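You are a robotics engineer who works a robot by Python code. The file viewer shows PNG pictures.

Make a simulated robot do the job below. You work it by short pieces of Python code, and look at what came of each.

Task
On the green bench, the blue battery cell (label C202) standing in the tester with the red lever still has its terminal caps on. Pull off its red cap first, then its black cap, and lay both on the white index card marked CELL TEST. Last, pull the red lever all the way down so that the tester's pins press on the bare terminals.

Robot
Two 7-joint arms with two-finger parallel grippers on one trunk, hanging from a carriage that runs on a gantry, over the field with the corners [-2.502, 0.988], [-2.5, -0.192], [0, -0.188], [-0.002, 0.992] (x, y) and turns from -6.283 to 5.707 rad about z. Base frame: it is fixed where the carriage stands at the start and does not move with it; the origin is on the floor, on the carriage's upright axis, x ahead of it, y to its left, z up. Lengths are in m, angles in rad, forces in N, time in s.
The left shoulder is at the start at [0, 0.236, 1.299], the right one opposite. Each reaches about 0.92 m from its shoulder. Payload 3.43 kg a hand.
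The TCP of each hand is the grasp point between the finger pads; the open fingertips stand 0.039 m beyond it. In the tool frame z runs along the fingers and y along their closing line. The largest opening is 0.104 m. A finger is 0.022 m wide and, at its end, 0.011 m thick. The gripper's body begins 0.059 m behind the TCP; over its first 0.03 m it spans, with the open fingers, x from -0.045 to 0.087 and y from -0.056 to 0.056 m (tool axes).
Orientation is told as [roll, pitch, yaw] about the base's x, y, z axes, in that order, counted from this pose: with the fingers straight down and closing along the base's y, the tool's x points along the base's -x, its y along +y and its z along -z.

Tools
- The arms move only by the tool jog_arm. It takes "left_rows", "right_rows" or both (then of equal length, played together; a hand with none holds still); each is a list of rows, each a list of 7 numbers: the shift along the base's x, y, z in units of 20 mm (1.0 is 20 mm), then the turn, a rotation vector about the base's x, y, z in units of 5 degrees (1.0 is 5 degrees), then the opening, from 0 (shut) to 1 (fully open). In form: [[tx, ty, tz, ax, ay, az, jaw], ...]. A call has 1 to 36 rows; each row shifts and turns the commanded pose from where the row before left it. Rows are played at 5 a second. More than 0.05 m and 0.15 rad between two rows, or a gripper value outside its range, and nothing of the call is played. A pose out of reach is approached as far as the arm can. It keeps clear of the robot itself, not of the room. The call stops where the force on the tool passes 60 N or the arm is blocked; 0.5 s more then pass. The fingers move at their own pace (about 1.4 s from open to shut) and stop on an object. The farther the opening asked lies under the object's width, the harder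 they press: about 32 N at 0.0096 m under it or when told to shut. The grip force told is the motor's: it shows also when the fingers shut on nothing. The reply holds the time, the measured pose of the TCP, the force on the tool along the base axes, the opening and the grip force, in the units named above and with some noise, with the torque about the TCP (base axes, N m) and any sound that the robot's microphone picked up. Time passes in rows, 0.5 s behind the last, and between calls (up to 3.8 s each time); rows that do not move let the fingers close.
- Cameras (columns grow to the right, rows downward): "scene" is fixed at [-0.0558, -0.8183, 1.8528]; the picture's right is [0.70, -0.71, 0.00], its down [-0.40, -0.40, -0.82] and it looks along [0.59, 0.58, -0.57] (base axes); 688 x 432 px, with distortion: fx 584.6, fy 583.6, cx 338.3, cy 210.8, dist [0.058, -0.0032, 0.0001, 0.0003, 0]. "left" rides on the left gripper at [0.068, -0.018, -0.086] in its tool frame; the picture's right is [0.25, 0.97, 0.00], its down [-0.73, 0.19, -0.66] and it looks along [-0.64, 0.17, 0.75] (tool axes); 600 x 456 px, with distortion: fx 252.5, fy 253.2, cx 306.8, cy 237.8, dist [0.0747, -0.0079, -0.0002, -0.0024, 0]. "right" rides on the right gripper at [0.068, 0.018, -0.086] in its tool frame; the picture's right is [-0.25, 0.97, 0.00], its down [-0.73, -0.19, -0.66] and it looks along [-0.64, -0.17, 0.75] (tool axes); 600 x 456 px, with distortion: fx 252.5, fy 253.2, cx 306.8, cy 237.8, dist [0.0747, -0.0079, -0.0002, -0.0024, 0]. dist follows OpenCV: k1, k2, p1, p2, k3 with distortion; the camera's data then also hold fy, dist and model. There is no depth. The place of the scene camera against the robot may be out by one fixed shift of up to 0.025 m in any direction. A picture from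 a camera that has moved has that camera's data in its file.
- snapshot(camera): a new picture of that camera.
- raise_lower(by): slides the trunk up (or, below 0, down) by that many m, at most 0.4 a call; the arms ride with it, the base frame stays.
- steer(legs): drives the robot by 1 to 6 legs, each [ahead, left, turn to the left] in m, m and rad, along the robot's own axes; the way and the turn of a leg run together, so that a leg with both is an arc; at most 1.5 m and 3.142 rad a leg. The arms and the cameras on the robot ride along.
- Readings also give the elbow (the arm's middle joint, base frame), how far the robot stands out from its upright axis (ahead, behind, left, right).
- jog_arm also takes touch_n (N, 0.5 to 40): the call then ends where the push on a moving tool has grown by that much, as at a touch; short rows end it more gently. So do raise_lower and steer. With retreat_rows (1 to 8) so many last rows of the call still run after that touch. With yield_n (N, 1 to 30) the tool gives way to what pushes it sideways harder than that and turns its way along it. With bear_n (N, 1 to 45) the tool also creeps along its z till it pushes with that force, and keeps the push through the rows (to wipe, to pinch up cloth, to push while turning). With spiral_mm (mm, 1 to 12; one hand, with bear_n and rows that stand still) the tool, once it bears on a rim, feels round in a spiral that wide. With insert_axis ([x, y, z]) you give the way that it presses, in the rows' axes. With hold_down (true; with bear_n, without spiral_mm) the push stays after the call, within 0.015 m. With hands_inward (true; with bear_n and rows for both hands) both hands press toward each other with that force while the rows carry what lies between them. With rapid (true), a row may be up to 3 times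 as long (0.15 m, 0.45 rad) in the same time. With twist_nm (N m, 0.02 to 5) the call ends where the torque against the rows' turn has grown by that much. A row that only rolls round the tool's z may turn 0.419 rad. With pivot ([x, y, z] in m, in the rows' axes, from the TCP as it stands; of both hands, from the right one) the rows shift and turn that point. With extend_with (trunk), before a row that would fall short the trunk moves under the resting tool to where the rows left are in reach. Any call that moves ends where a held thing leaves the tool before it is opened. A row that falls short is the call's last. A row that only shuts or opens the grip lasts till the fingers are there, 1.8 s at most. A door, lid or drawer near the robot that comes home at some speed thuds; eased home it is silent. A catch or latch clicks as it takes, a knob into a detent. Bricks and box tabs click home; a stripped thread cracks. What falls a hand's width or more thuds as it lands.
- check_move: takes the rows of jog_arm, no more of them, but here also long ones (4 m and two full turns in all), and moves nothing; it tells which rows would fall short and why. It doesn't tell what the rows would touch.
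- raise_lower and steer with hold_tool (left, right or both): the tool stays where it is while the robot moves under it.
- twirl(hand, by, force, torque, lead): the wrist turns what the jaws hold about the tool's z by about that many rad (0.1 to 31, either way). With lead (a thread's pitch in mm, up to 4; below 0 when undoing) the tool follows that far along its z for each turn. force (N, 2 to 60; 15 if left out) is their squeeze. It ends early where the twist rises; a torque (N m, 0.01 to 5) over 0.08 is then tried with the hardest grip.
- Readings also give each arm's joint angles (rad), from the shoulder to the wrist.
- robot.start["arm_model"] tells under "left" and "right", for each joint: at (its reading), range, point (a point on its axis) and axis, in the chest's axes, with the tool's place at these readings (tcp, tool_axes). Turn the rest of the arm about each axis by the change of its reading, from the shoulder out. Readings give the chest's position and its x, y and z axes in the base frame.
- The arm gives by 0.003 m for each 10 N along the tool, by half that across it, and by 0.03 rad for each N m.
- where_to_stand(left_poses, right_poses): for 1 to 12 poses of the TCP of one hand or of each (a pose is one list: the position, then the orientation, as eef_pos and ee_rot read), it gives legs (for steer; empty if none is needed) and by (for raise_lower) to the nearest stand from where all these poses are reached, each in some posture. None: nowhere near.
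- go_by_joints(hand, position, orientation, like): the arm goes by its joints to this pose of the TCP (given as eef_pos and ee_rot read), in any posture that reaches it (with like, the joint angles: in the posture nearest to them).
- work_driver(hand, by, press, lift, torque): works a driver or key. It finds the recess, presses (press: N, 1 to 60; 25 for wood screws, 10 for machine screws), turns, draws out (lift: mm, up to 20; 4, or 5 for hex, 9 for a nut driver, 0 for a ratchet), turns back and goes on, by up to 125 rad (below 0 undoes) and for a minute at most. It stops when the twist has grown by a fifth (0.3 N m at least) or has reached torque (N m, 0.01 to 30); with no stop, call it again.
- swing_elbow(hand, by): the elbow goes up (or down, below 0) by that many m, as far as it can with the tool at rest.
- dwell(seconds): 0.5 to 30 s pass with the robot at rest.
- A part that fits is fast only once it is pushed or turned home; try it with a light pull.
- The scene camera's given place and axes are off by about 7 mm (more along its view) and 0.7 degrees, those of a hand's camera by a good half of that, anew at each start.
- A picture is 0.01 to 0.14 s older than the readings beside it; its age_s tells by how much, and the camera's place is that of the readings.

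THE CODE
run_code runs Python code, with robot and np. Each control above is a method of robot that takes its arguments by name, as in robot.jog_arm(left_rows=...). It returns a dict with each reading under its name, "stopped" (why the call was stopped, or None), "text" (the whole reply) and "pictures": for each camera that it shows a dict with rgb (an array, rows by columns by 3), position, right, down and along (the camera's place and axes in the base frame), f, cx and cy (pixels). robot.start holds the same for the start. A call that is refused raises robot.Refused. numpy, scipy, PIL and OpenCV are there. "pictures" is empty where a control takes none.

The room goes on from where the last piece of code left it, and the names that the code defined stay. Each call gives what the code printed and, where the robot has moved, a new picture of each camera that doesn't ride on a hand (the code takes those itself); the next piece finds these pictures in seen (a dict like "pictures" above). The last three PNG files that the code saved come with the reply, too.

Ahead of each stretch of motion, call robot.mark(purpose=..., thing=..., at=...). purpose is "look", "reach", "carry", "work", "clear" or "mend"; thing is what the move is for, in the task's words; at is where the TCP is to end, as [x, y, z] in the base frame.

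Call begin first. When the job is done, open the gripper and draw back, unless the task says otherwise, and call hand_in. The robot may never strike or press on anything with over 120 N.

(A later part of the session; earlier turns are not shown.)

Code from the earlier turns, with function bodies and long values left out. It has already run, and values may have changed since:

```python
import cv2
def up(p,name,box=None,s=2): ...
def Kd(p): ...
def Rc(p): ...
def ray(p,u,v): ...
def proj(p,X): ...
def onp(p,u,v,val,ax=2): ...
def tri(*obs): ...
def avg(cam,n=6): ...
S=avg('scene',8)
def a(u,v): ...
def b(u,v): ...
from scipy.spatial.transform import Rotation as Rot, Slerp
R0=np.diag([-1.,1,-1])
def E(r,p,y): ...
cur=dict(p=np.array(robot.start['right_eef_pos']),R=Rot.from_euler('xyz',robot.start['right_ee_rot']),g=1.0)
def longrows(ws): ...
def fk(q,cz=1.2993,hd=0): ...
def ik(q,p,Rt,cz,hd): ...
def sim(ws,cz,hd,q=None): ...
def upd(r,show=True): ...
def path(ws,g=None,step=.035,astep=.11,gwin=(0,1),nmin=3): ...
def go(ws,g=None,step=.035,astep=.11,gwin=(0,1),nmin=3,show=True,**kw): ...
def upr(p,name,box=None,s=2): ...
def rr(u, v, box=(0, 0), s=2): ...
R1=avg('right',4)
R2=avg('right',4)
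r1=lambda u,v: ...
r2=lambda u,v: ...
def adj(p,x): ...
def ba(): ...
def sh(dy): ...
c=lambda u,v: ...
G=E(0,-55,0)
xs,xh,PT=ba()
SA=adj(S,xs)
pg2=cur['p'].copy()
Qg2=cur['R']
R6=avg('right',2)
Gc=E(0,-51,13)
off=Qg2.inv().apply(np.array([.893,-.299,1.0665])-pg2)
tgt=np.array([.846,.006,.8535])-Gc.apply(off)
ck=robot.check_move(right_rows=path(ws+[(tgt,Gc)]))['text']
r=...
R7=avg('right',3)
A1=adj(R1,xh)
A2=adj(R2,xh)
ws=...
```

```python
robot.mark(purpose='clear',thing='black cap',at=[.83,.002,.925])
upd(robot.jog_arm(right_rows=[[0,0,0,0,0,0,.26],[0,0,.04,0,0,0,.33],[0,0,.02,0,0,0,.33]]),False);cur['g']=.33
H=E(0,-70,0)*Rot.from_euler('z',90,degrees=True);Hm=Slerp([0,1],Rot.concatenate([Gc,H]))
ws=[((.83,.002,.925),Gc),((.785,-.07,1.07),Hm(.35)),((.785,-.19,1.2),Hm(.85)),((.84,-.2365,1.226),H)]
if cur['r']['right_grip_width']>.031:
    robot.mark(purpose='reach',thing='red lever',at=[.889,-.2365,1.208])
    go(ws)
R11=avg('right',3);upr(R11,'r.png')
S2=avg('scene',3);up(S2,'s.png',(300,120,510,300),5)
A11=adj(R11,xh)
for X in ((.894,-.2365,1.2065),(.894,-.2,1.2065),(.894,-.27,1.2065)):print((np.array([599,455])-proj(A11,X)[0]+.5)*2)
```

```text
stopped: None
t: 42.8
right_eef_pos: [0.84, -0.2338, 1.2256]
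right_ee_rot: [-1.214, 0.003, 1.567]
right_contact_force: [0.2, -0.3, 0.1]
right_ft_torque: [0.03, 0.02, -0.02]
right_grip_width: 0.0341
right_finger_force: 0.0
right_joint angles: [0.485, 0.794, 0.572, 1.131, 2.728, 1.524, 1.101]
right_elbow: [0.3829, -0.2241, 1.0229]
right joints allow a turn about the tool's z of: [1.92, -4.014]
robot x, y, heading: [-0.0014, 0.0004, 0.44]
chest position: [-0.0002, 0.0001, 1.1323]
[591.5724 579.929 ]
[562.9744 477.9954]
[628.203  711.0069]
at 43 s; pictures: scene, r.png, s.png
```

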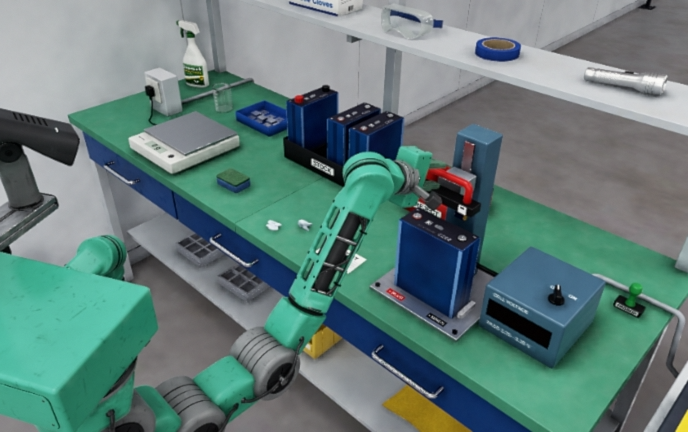

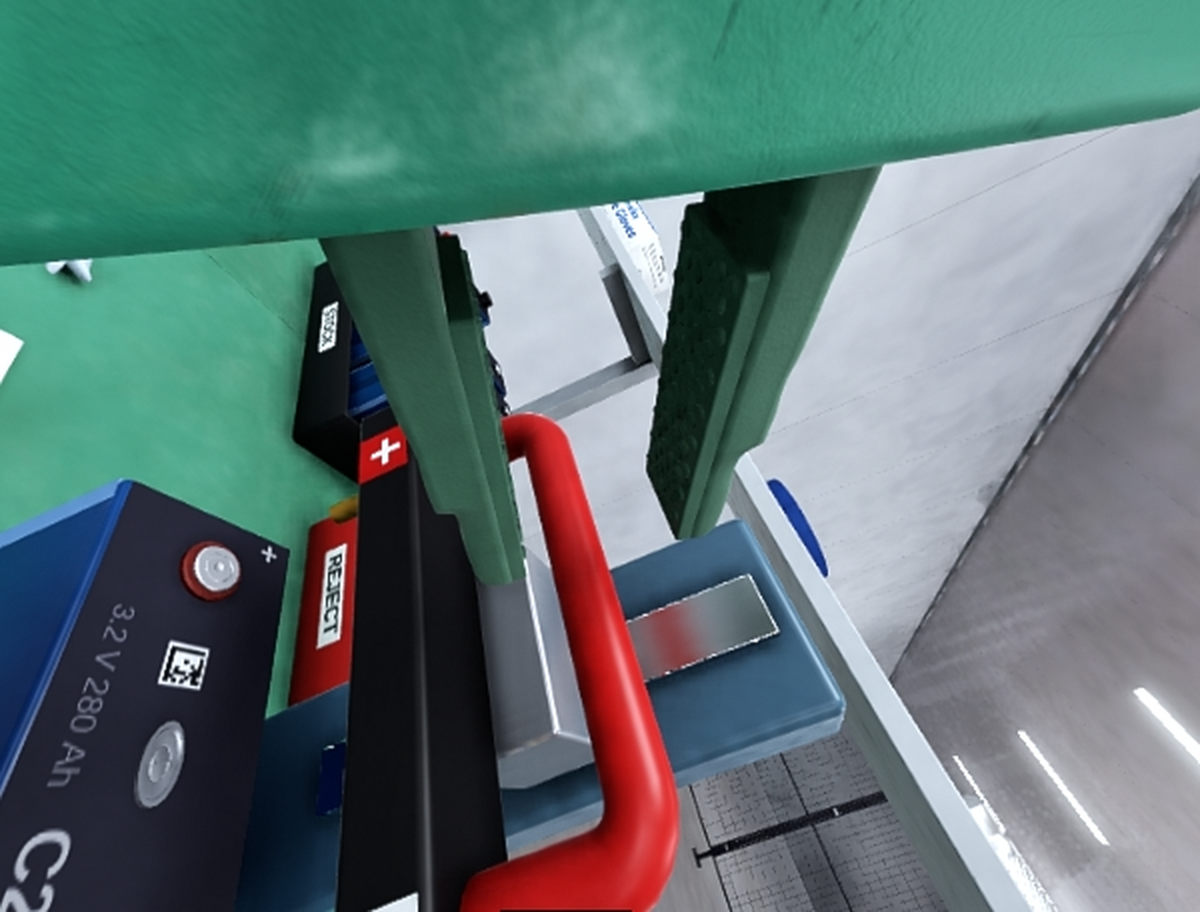

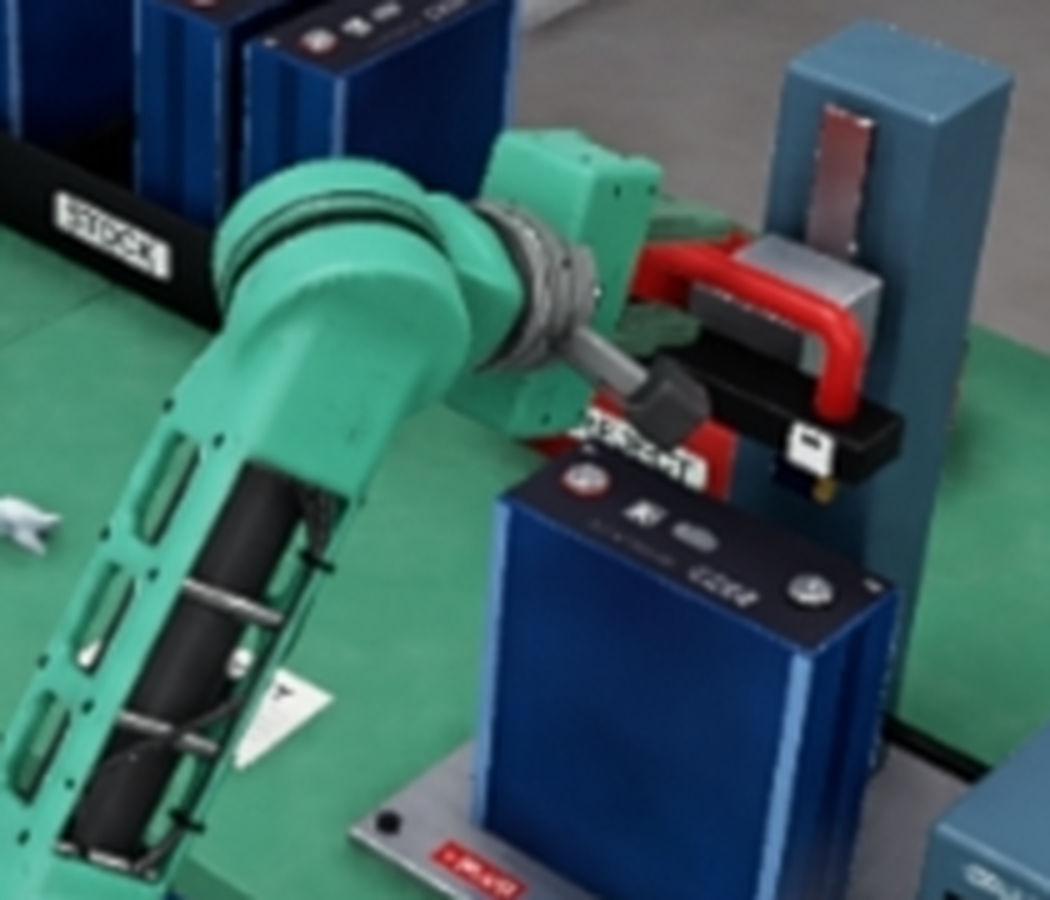

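```python
robot.mark(purpose='reach',thing='red lever',at=[.888,-.2365,1.207])
r=go([((.888,-.2355,1.207),H)],step=.02,touch_n=6)
if r['stopped'] is None:
    robot.mark(purpose='work',thing='red lever',at=[.888,-.2365,1.15])
    r=upd(robot.jog_arm(right_rows=[[0,0,0,0,0,0,.04],[0,0,0,0,0,0,.04]]));cur['g']=.04
    R12=avg('right',2);upr(R12,'r.png',None,1.5)
    ptop=cur['p'].copy()
    if .011<r['right_grip_width']<.021:
        r=upd(robot.jog_arm(right_rows=[[0,0,-.25,0,0,0,.04]]*9+[[0,0,-.1,0,0,0,.04]]*11,touch_n=25))
R13=avg('right',3);upr(R13,'r2.png',None,1.5)
S2=avg('scene',3);up(S2,'s.png',(380,110,520,270),6)
```

```text
stopped: None
t: 45.3
right_eef_pos: [0.8887, -0.2368, 1.2077]
right_ee_rot: [-1.224, -0.006, 1.574]
right_contact_force: [-0.5, 0.0, -0.3]
right_ft_torque: [0.01, 0.02, 0.0]
right_grip_width: 0.0341
right_finger_force: 0.1
right_joint angles: [0.49, 0.915, 0.461, 0.988, 2.812, 1.346, 1.159]
right_elbow: [0.3956, -0.2242, 1.0398]
right joints allow a turn about the tool's z of: [1.745, -4.189]
robot x, y, heading: [-0.0014, 0.0004, 0.44]
chest position: [-0.0001, 0.0002, 1.1324]
stopped: None
t: 47.2
right_eef_pos: [0.8886, -0.2361, 1.2045]
right_ee_rot: [-1.221, -0.006, 1.573]
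right_contact_force: [1.3, -0.5, -4.7]
right_mean force: [0.94, -0.07, -1.18]
right_ft_torque: [0.18, 0.03, -0.02]
right_grip_width: 0.0161
right_finger_force: 32.0
right_joint angles: [0.49, 0.915, 0.459, 0.986, 2.812, 1.342, 1.162]
right_elbow: [0.3958, -0.2242, 1.0371]
right joints allow a turn about the tool's z of: [1.745, -4.189]
robot x, y, heading: [-0.0014, 0.0004, 0.44]
chest position: [-0.0011, -0.0001, 1.1323]
stopped: None
t: 51.5
right_eef_pos: [0.8889, -0.2371, 1.1575]
right_ee_rot: [-1.242, -0.005, 1.57]
right_contact_force: [4.0, 2.0, 6.9]
right_ft_torque: [0.24, 0.17, -0.19]
right_grip_width: 0.0161
right_finger_force: 32.1
right_joint angles: [0.489, 0.782, 0.454, 1.073, 2.836, 1.258, 1.192]
right_elbow: [0.3781, -0.2241, 1.0002]
right joints allow a turn about the tool's z of: [1.745, -4.189]
robot x, y, heading: [-0.0014, 0.0004, 0.44]
chest position: [0.0009, -0.0007, 1.1314]
at 52 s; pictures: scene, r.png, r2.png, s.png
```

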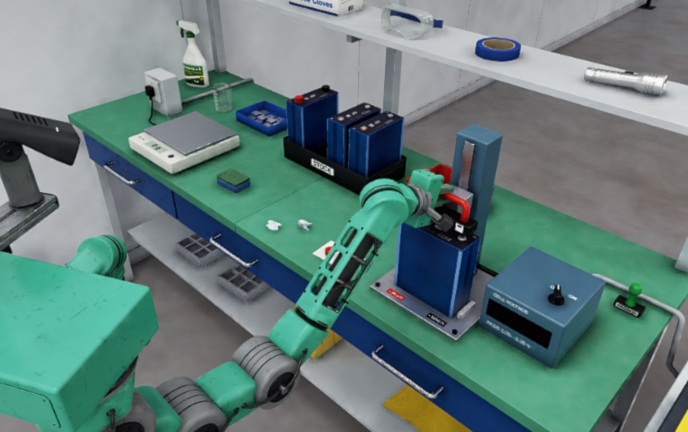

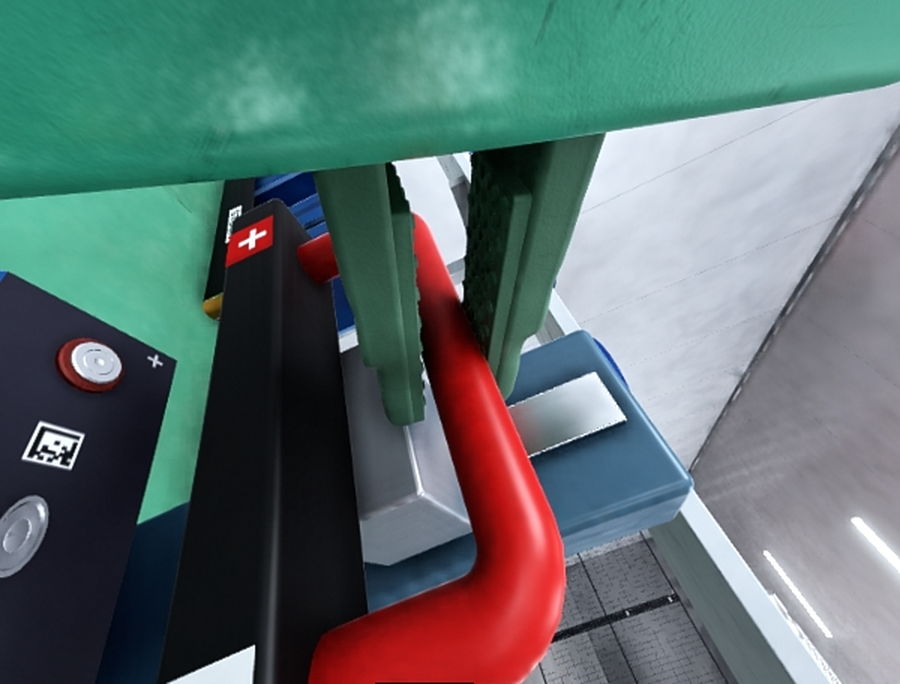

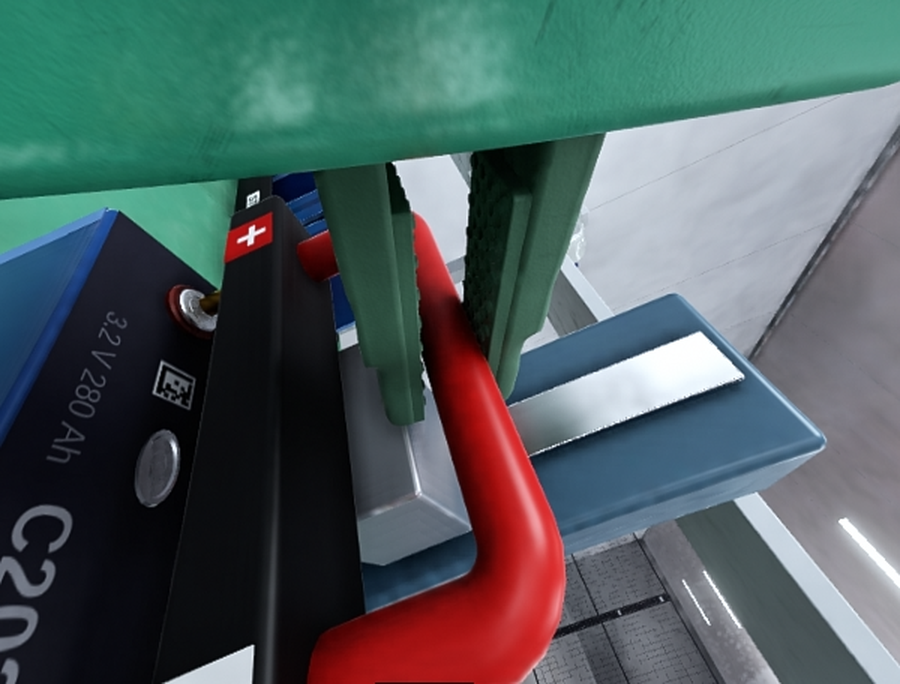

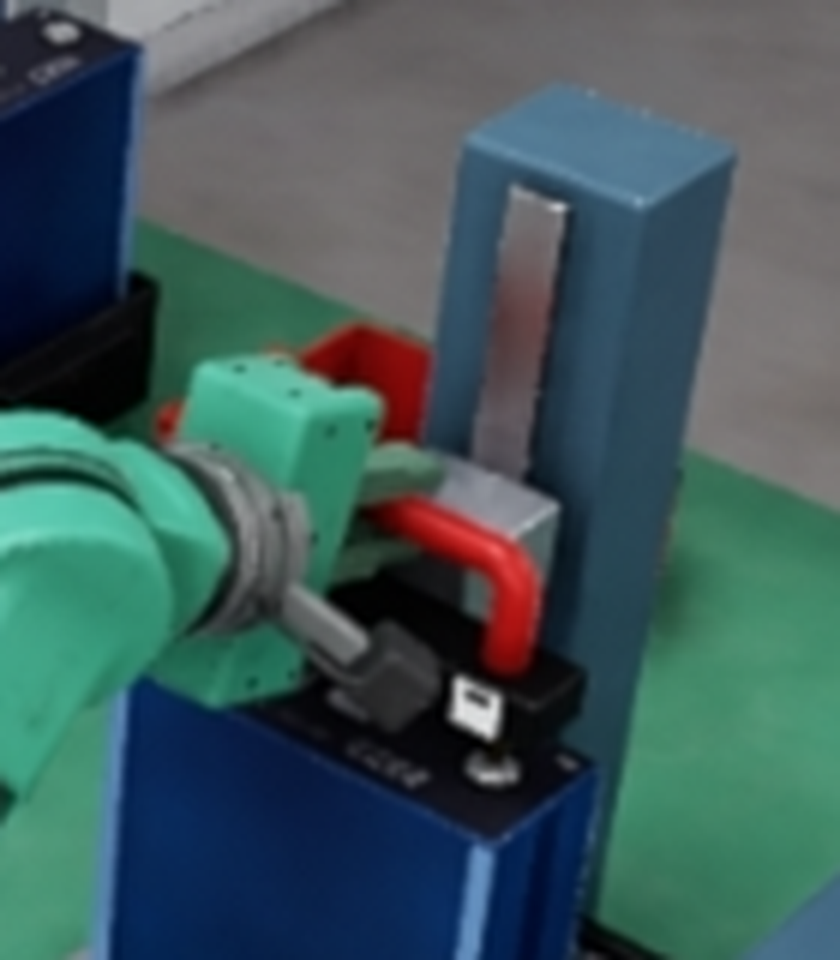

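```python
robot.mark(purpose='work',thing='red lever',at=[.888,-.2365,1.15])
r=upd(robot.jog_arm(right_rows=[[0,0,-.1,0,0,0,.04]]*12,touch_n=20))
R14=avg('right',3);upr(R14,'r2.png',None,1.5);upr(R14,'r.png',(70,130,230,270),6)
S2=avg('scene',3);up(S2,'s.png',(380,110,520,270),6)
```

```text
stopped: None
t: 54.2
right_eef_pos: [0.8885, -0.2357, 1.1506]
right_ee_rot: [-1.269, 0.0, 1.569]
right_contact_force: [5.0, 2.1, 26.7]
right_ft_torque: [0.3, 0.09, -0.17]
right_grip_width: 0.0161
right_finger_force: 32.3
right_joint angles: [0.487, 0.742, 0.454, 1.108, 2.848, 1.218, 1.204]
right_elbow: [0.375, -0.2239, 0.9894]
right joints allow a turn about the tool's z of: [1.745, -4.189]
robot x, y, heading: [-0.0014, 0.0004, 0.44]
chest position: [0.0048, -0.0009, 1.1313]
at 54 s; pictures: scene, r2.png, r.png, s.png
```

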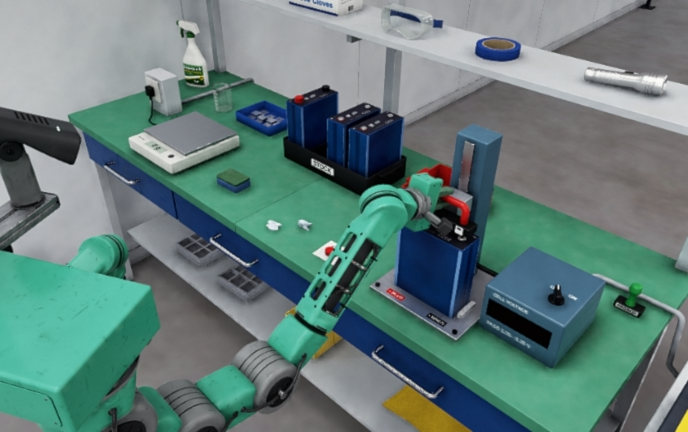

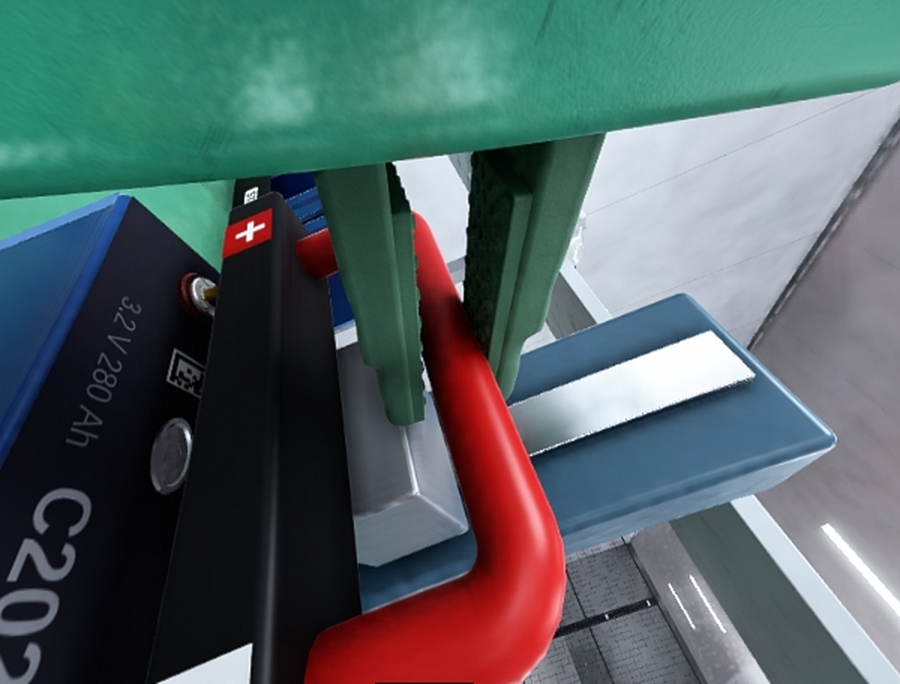

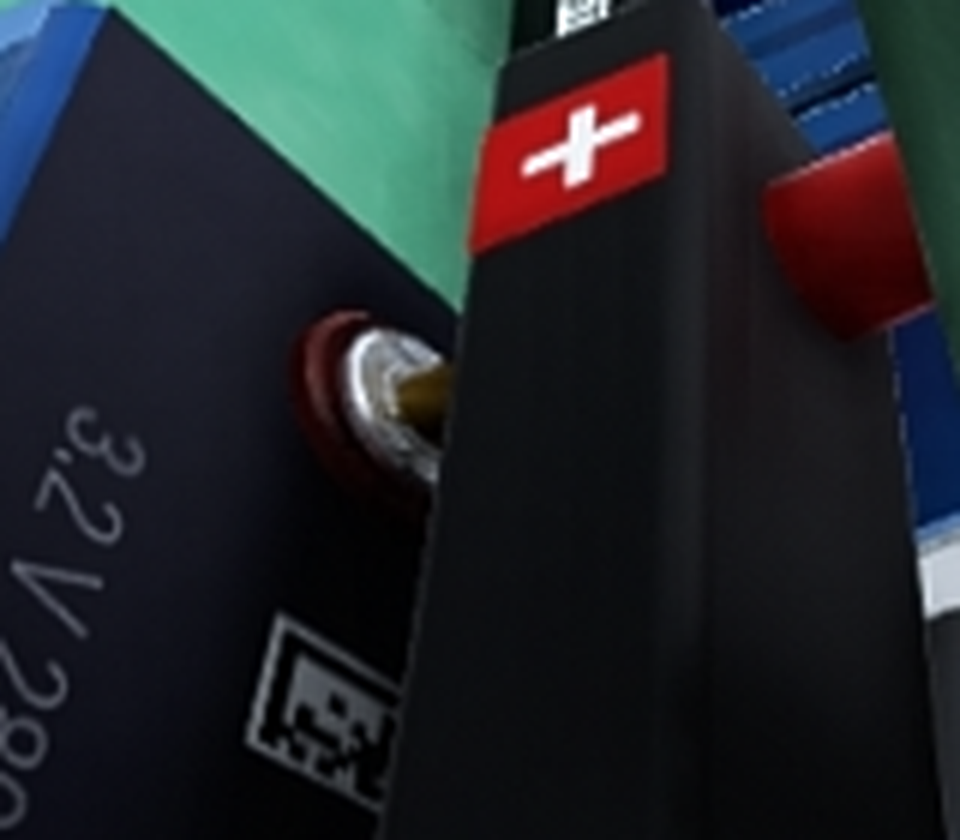

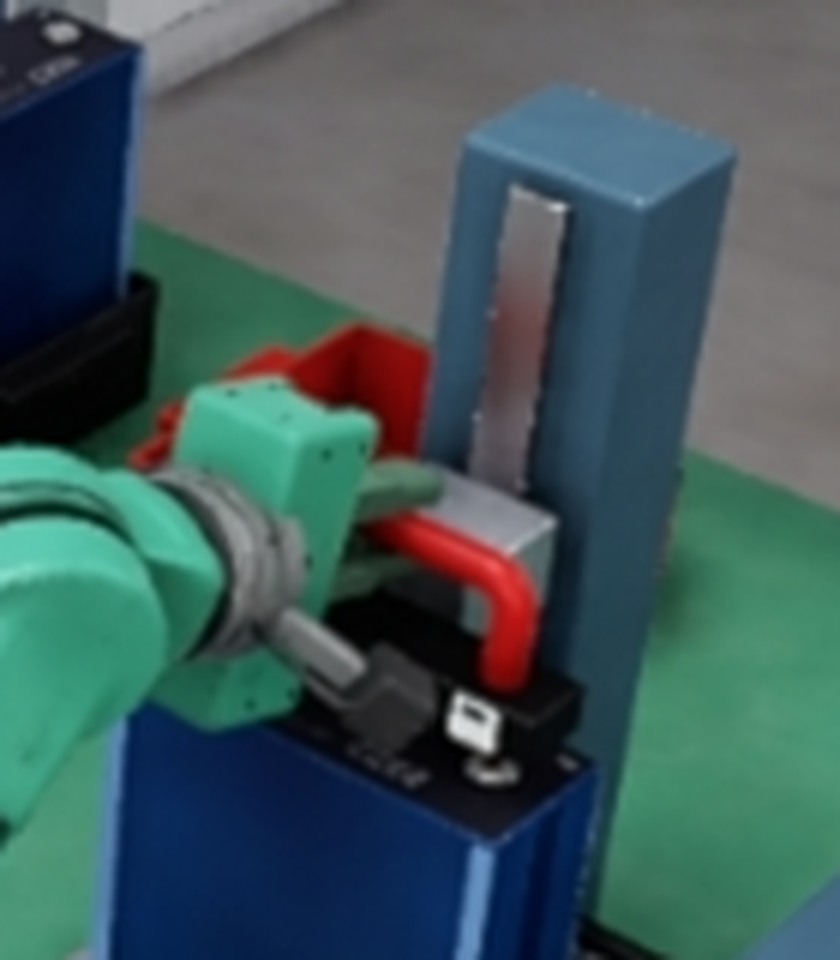

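```python
Sa=S2
r=upd(robot.jog_arm(right_rows=[[0,0,-.1,0,0,0,.04]]*4+[[0,0,0,0,0,0,.04]]*2,touch_n=14))
R15=avg('right',3);upr(R15,'r.png',(70,130,230,270),6)
Sb=avg('scene',4);up(Sb,'s.png',(380,110,520,270),6)
def shift(p,q,box):
    g=lambda z:cv2.resize(z['rgb'].astype(np.float32),None,fx=8,fy=8,interpolation=cv2.INTER_CUBIC)
    x0,y0,x1,y1=[8*v for v in box];m=cv2.matchTemplate(g(q)[y0-48:y1+48,x0-24:x1+24],g(p)[y0:y1,x0:x1],cv2.TM_CCOEFF_NORMED)
    _,mx,_,l=cv2.minMaxLoc(m);return (l[0]-24)/8,(l[1]-48)/8,mx
print(shift(Sa,Sb,(458,194,474,222)))
```

```text
stopped: stopped in row 6 (right hand): the arm was blocked (hand on something outside); the commanded pose is now the measured one
t: 56.1
right_eef_pos: [0.8886, -0.2357, 1.1507]
right_ee_rot: [-1.289, -0.004, 1.567]
right_contact_force: [10.0, 0.1, -0.6]
right_mean force: [3.61, 4.0, 34.66]
right_ft_torque: [0.17, 0.05, 0.15]
right_grip_width: 0.0161
right_finger_force: 31.5
right_joint angles: [0.489, 0.744, 0.447, 1.107, 2.859, 1.189, 1.215]
right_elbow: [0.3746, -0.2245, 0.9856]
right joints allow a turn about the tool's z of: [1.745, -4.189]
robot x, y, heading: [-0.0013, 0.0004, 0.44]
chest position: [0.0019, -0.0, 1.1311]
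stops so far: 1
stopped in row 6 (right hand): the arm was blocked (hand on something outside); the commanded pose is now the measured one
(0.0, 0.0, 0.999934196472168)
at 56 s; pictures: scene, r.png, s.png
```

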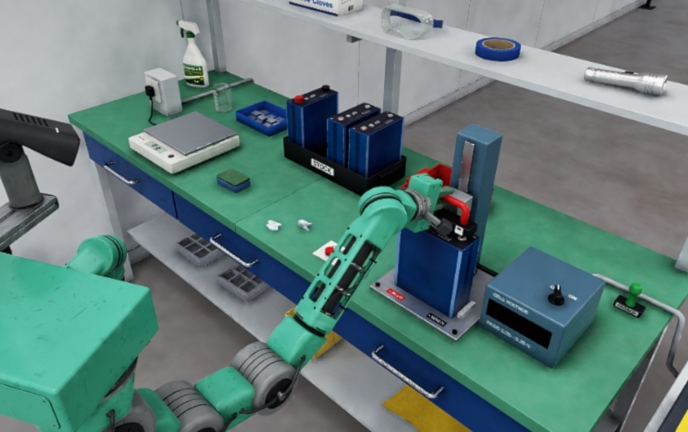

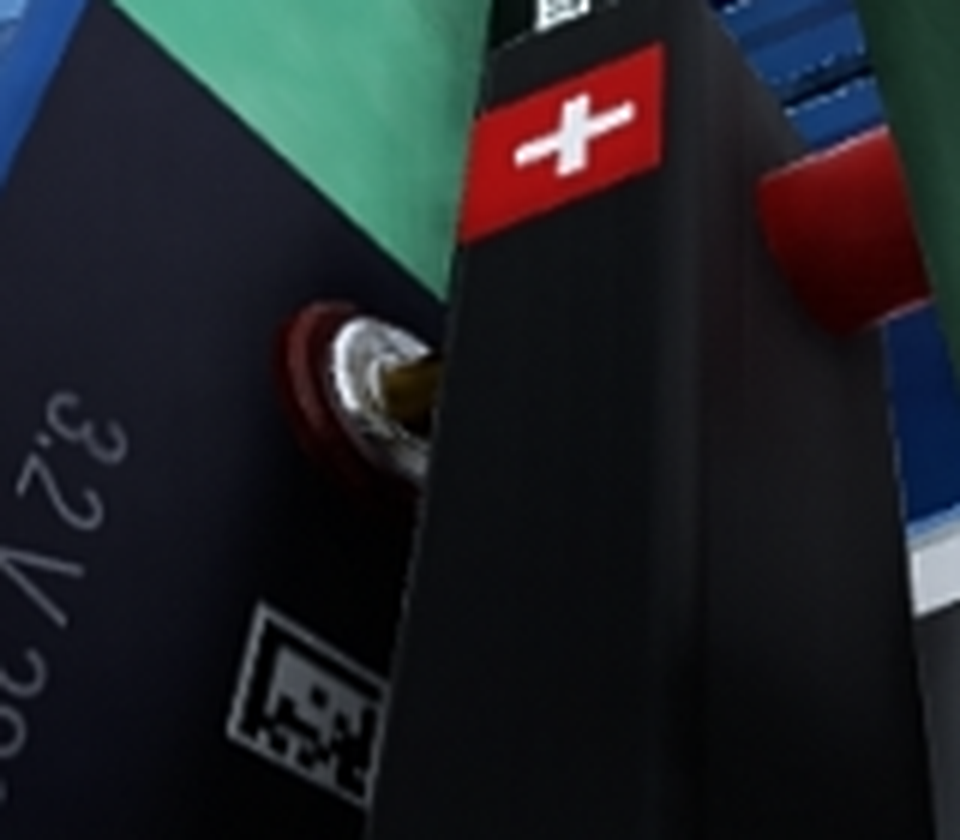

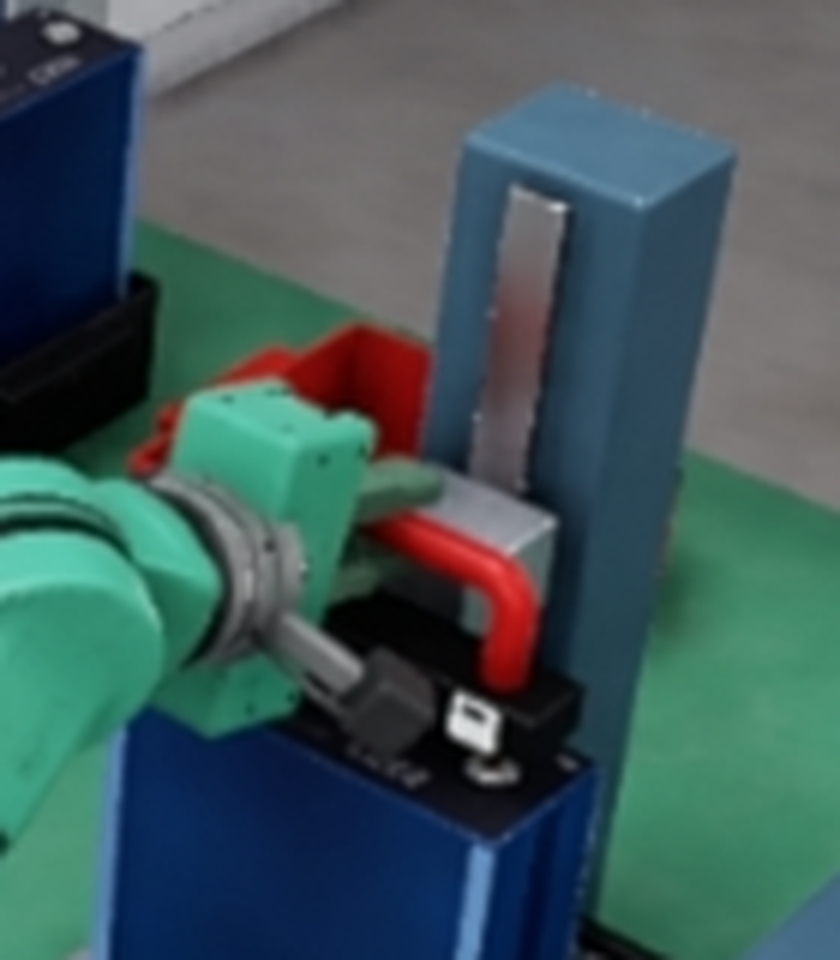

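```python
robot.mark(purpose='clear',thing='red lever',at=[.66,-.2365,1.185])
r=upd(robot.jog_arm(right_rows=[[0,0,0,0,0,0,.32]]));cur['g']=.32
if r['right_grip_width']>.028 and np.linalg.norm(r['right_contact_force'])<5:
    Q=cur['R'];zt_=Q.as_matrix()@R0@[0,0,1]
    go([(cur['p']-.06*zt_,Q),((.66,-.2365,1.185),Q)],g=.8,gwin=(.35,1),step=.03)
Sc=avg('scene',6);print('lever shift',shift(Sb,Sc,(458,194,474,222)),'cell',shift(S,Sc,(440,290,465,322)))
up(Sc,'s.png',(290,110,520,350),4)
R16=avg('right',3);upr(R16,'r.png')
```

```text
stopped: None
t: 58.0
right_eef_pos: [0.8874, -0.2368, 1.1525]
right_ee_rot: [-1.292, -0.006, 1.565]
right_contact_force: [-2.2, -0.4, 2.1]
right_mean force: [-0.62, -0.15, -1.28]
right_ft_torque: [0.01, 0.03, 0.04]
right_grip_width: 0.0333
right_finger_force: 0.0
right_joint angles: [0.487, 0.747, 0.447, 1.105, 2.861, 1.185, 1.216]
right_elbow: [0.3763, -0.2238, 0.9869]
right joints allow a turn about the tool's z of: [1.745, -4.189]
robot x, y, heading: [-0.0014, 0.0004, 0.44]
chest position: [0.0001, -0.0, 1.1313]
stops so far: 1
stopped: None
t: 61.3
right_eef_pos: [0.6581, -0.2363, 1.1752]
right_ee_rot: [-1.282, -0.003, 1.565]
right_contact_force: [-0.5, 0.6, 0.3]
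right_ft_torque: [-0.02, -0.02, 0.0]
right_grip_width: 0.0833
right_finger_force: 0.0
right_joint angles: [0.511, 0.124, 0.792, 1.831, 2.653, 1.766, 1.004]
right_elbow: [0.2741, -0.2252, 0.903]
right joints allow a turn about the tool's z of: [1.92, -4.014]
robot x, y, heading: [-0.0014, 0.0004, 0.44]
chest position: [0.0002, -0.0, 1.1313]
stops so far: 1
lever shift (-0.125, 0.0, 0.9987760186195374) cell (0.0, 0.0, 0.9990059733390808)
at 61 s; pictures: scene, s.png, r.png
```

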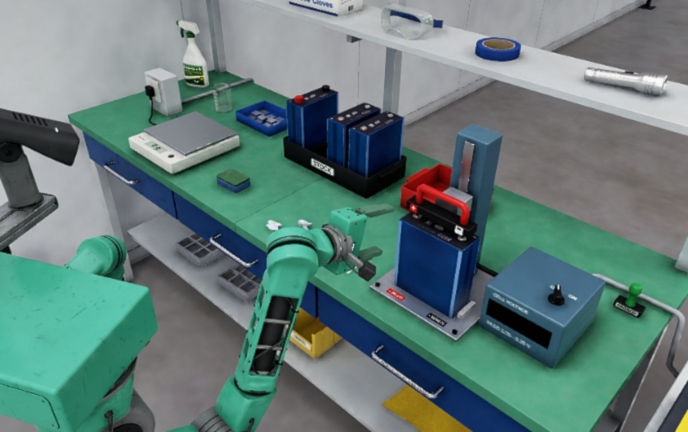

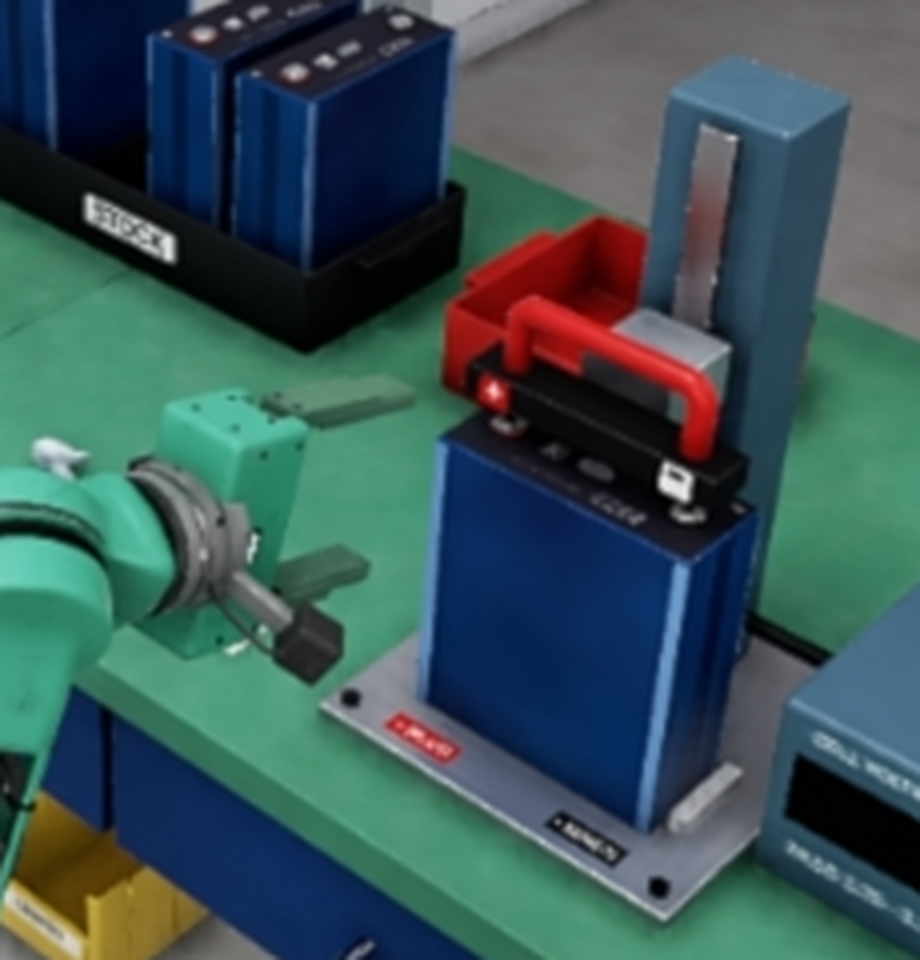

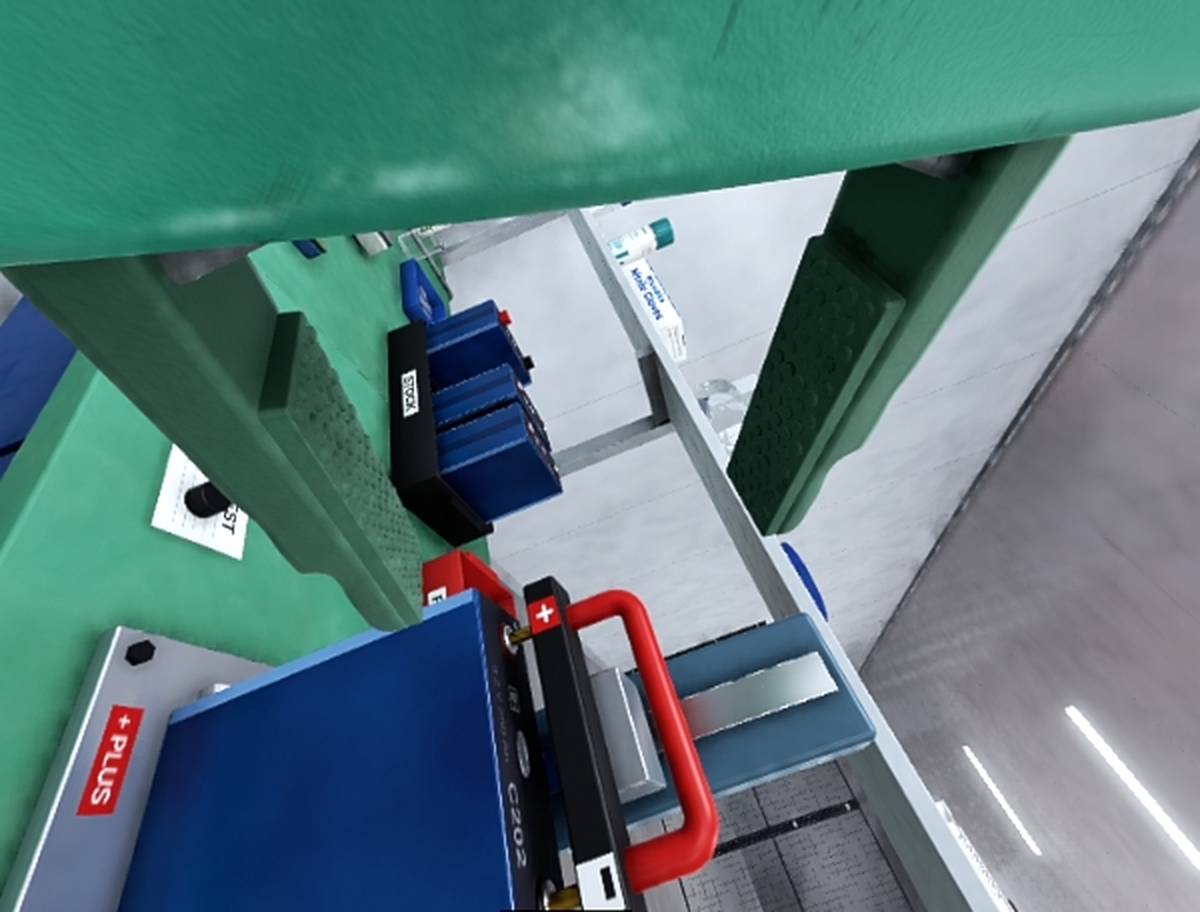

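Request:
hand_in()

```text
Handed in.
```

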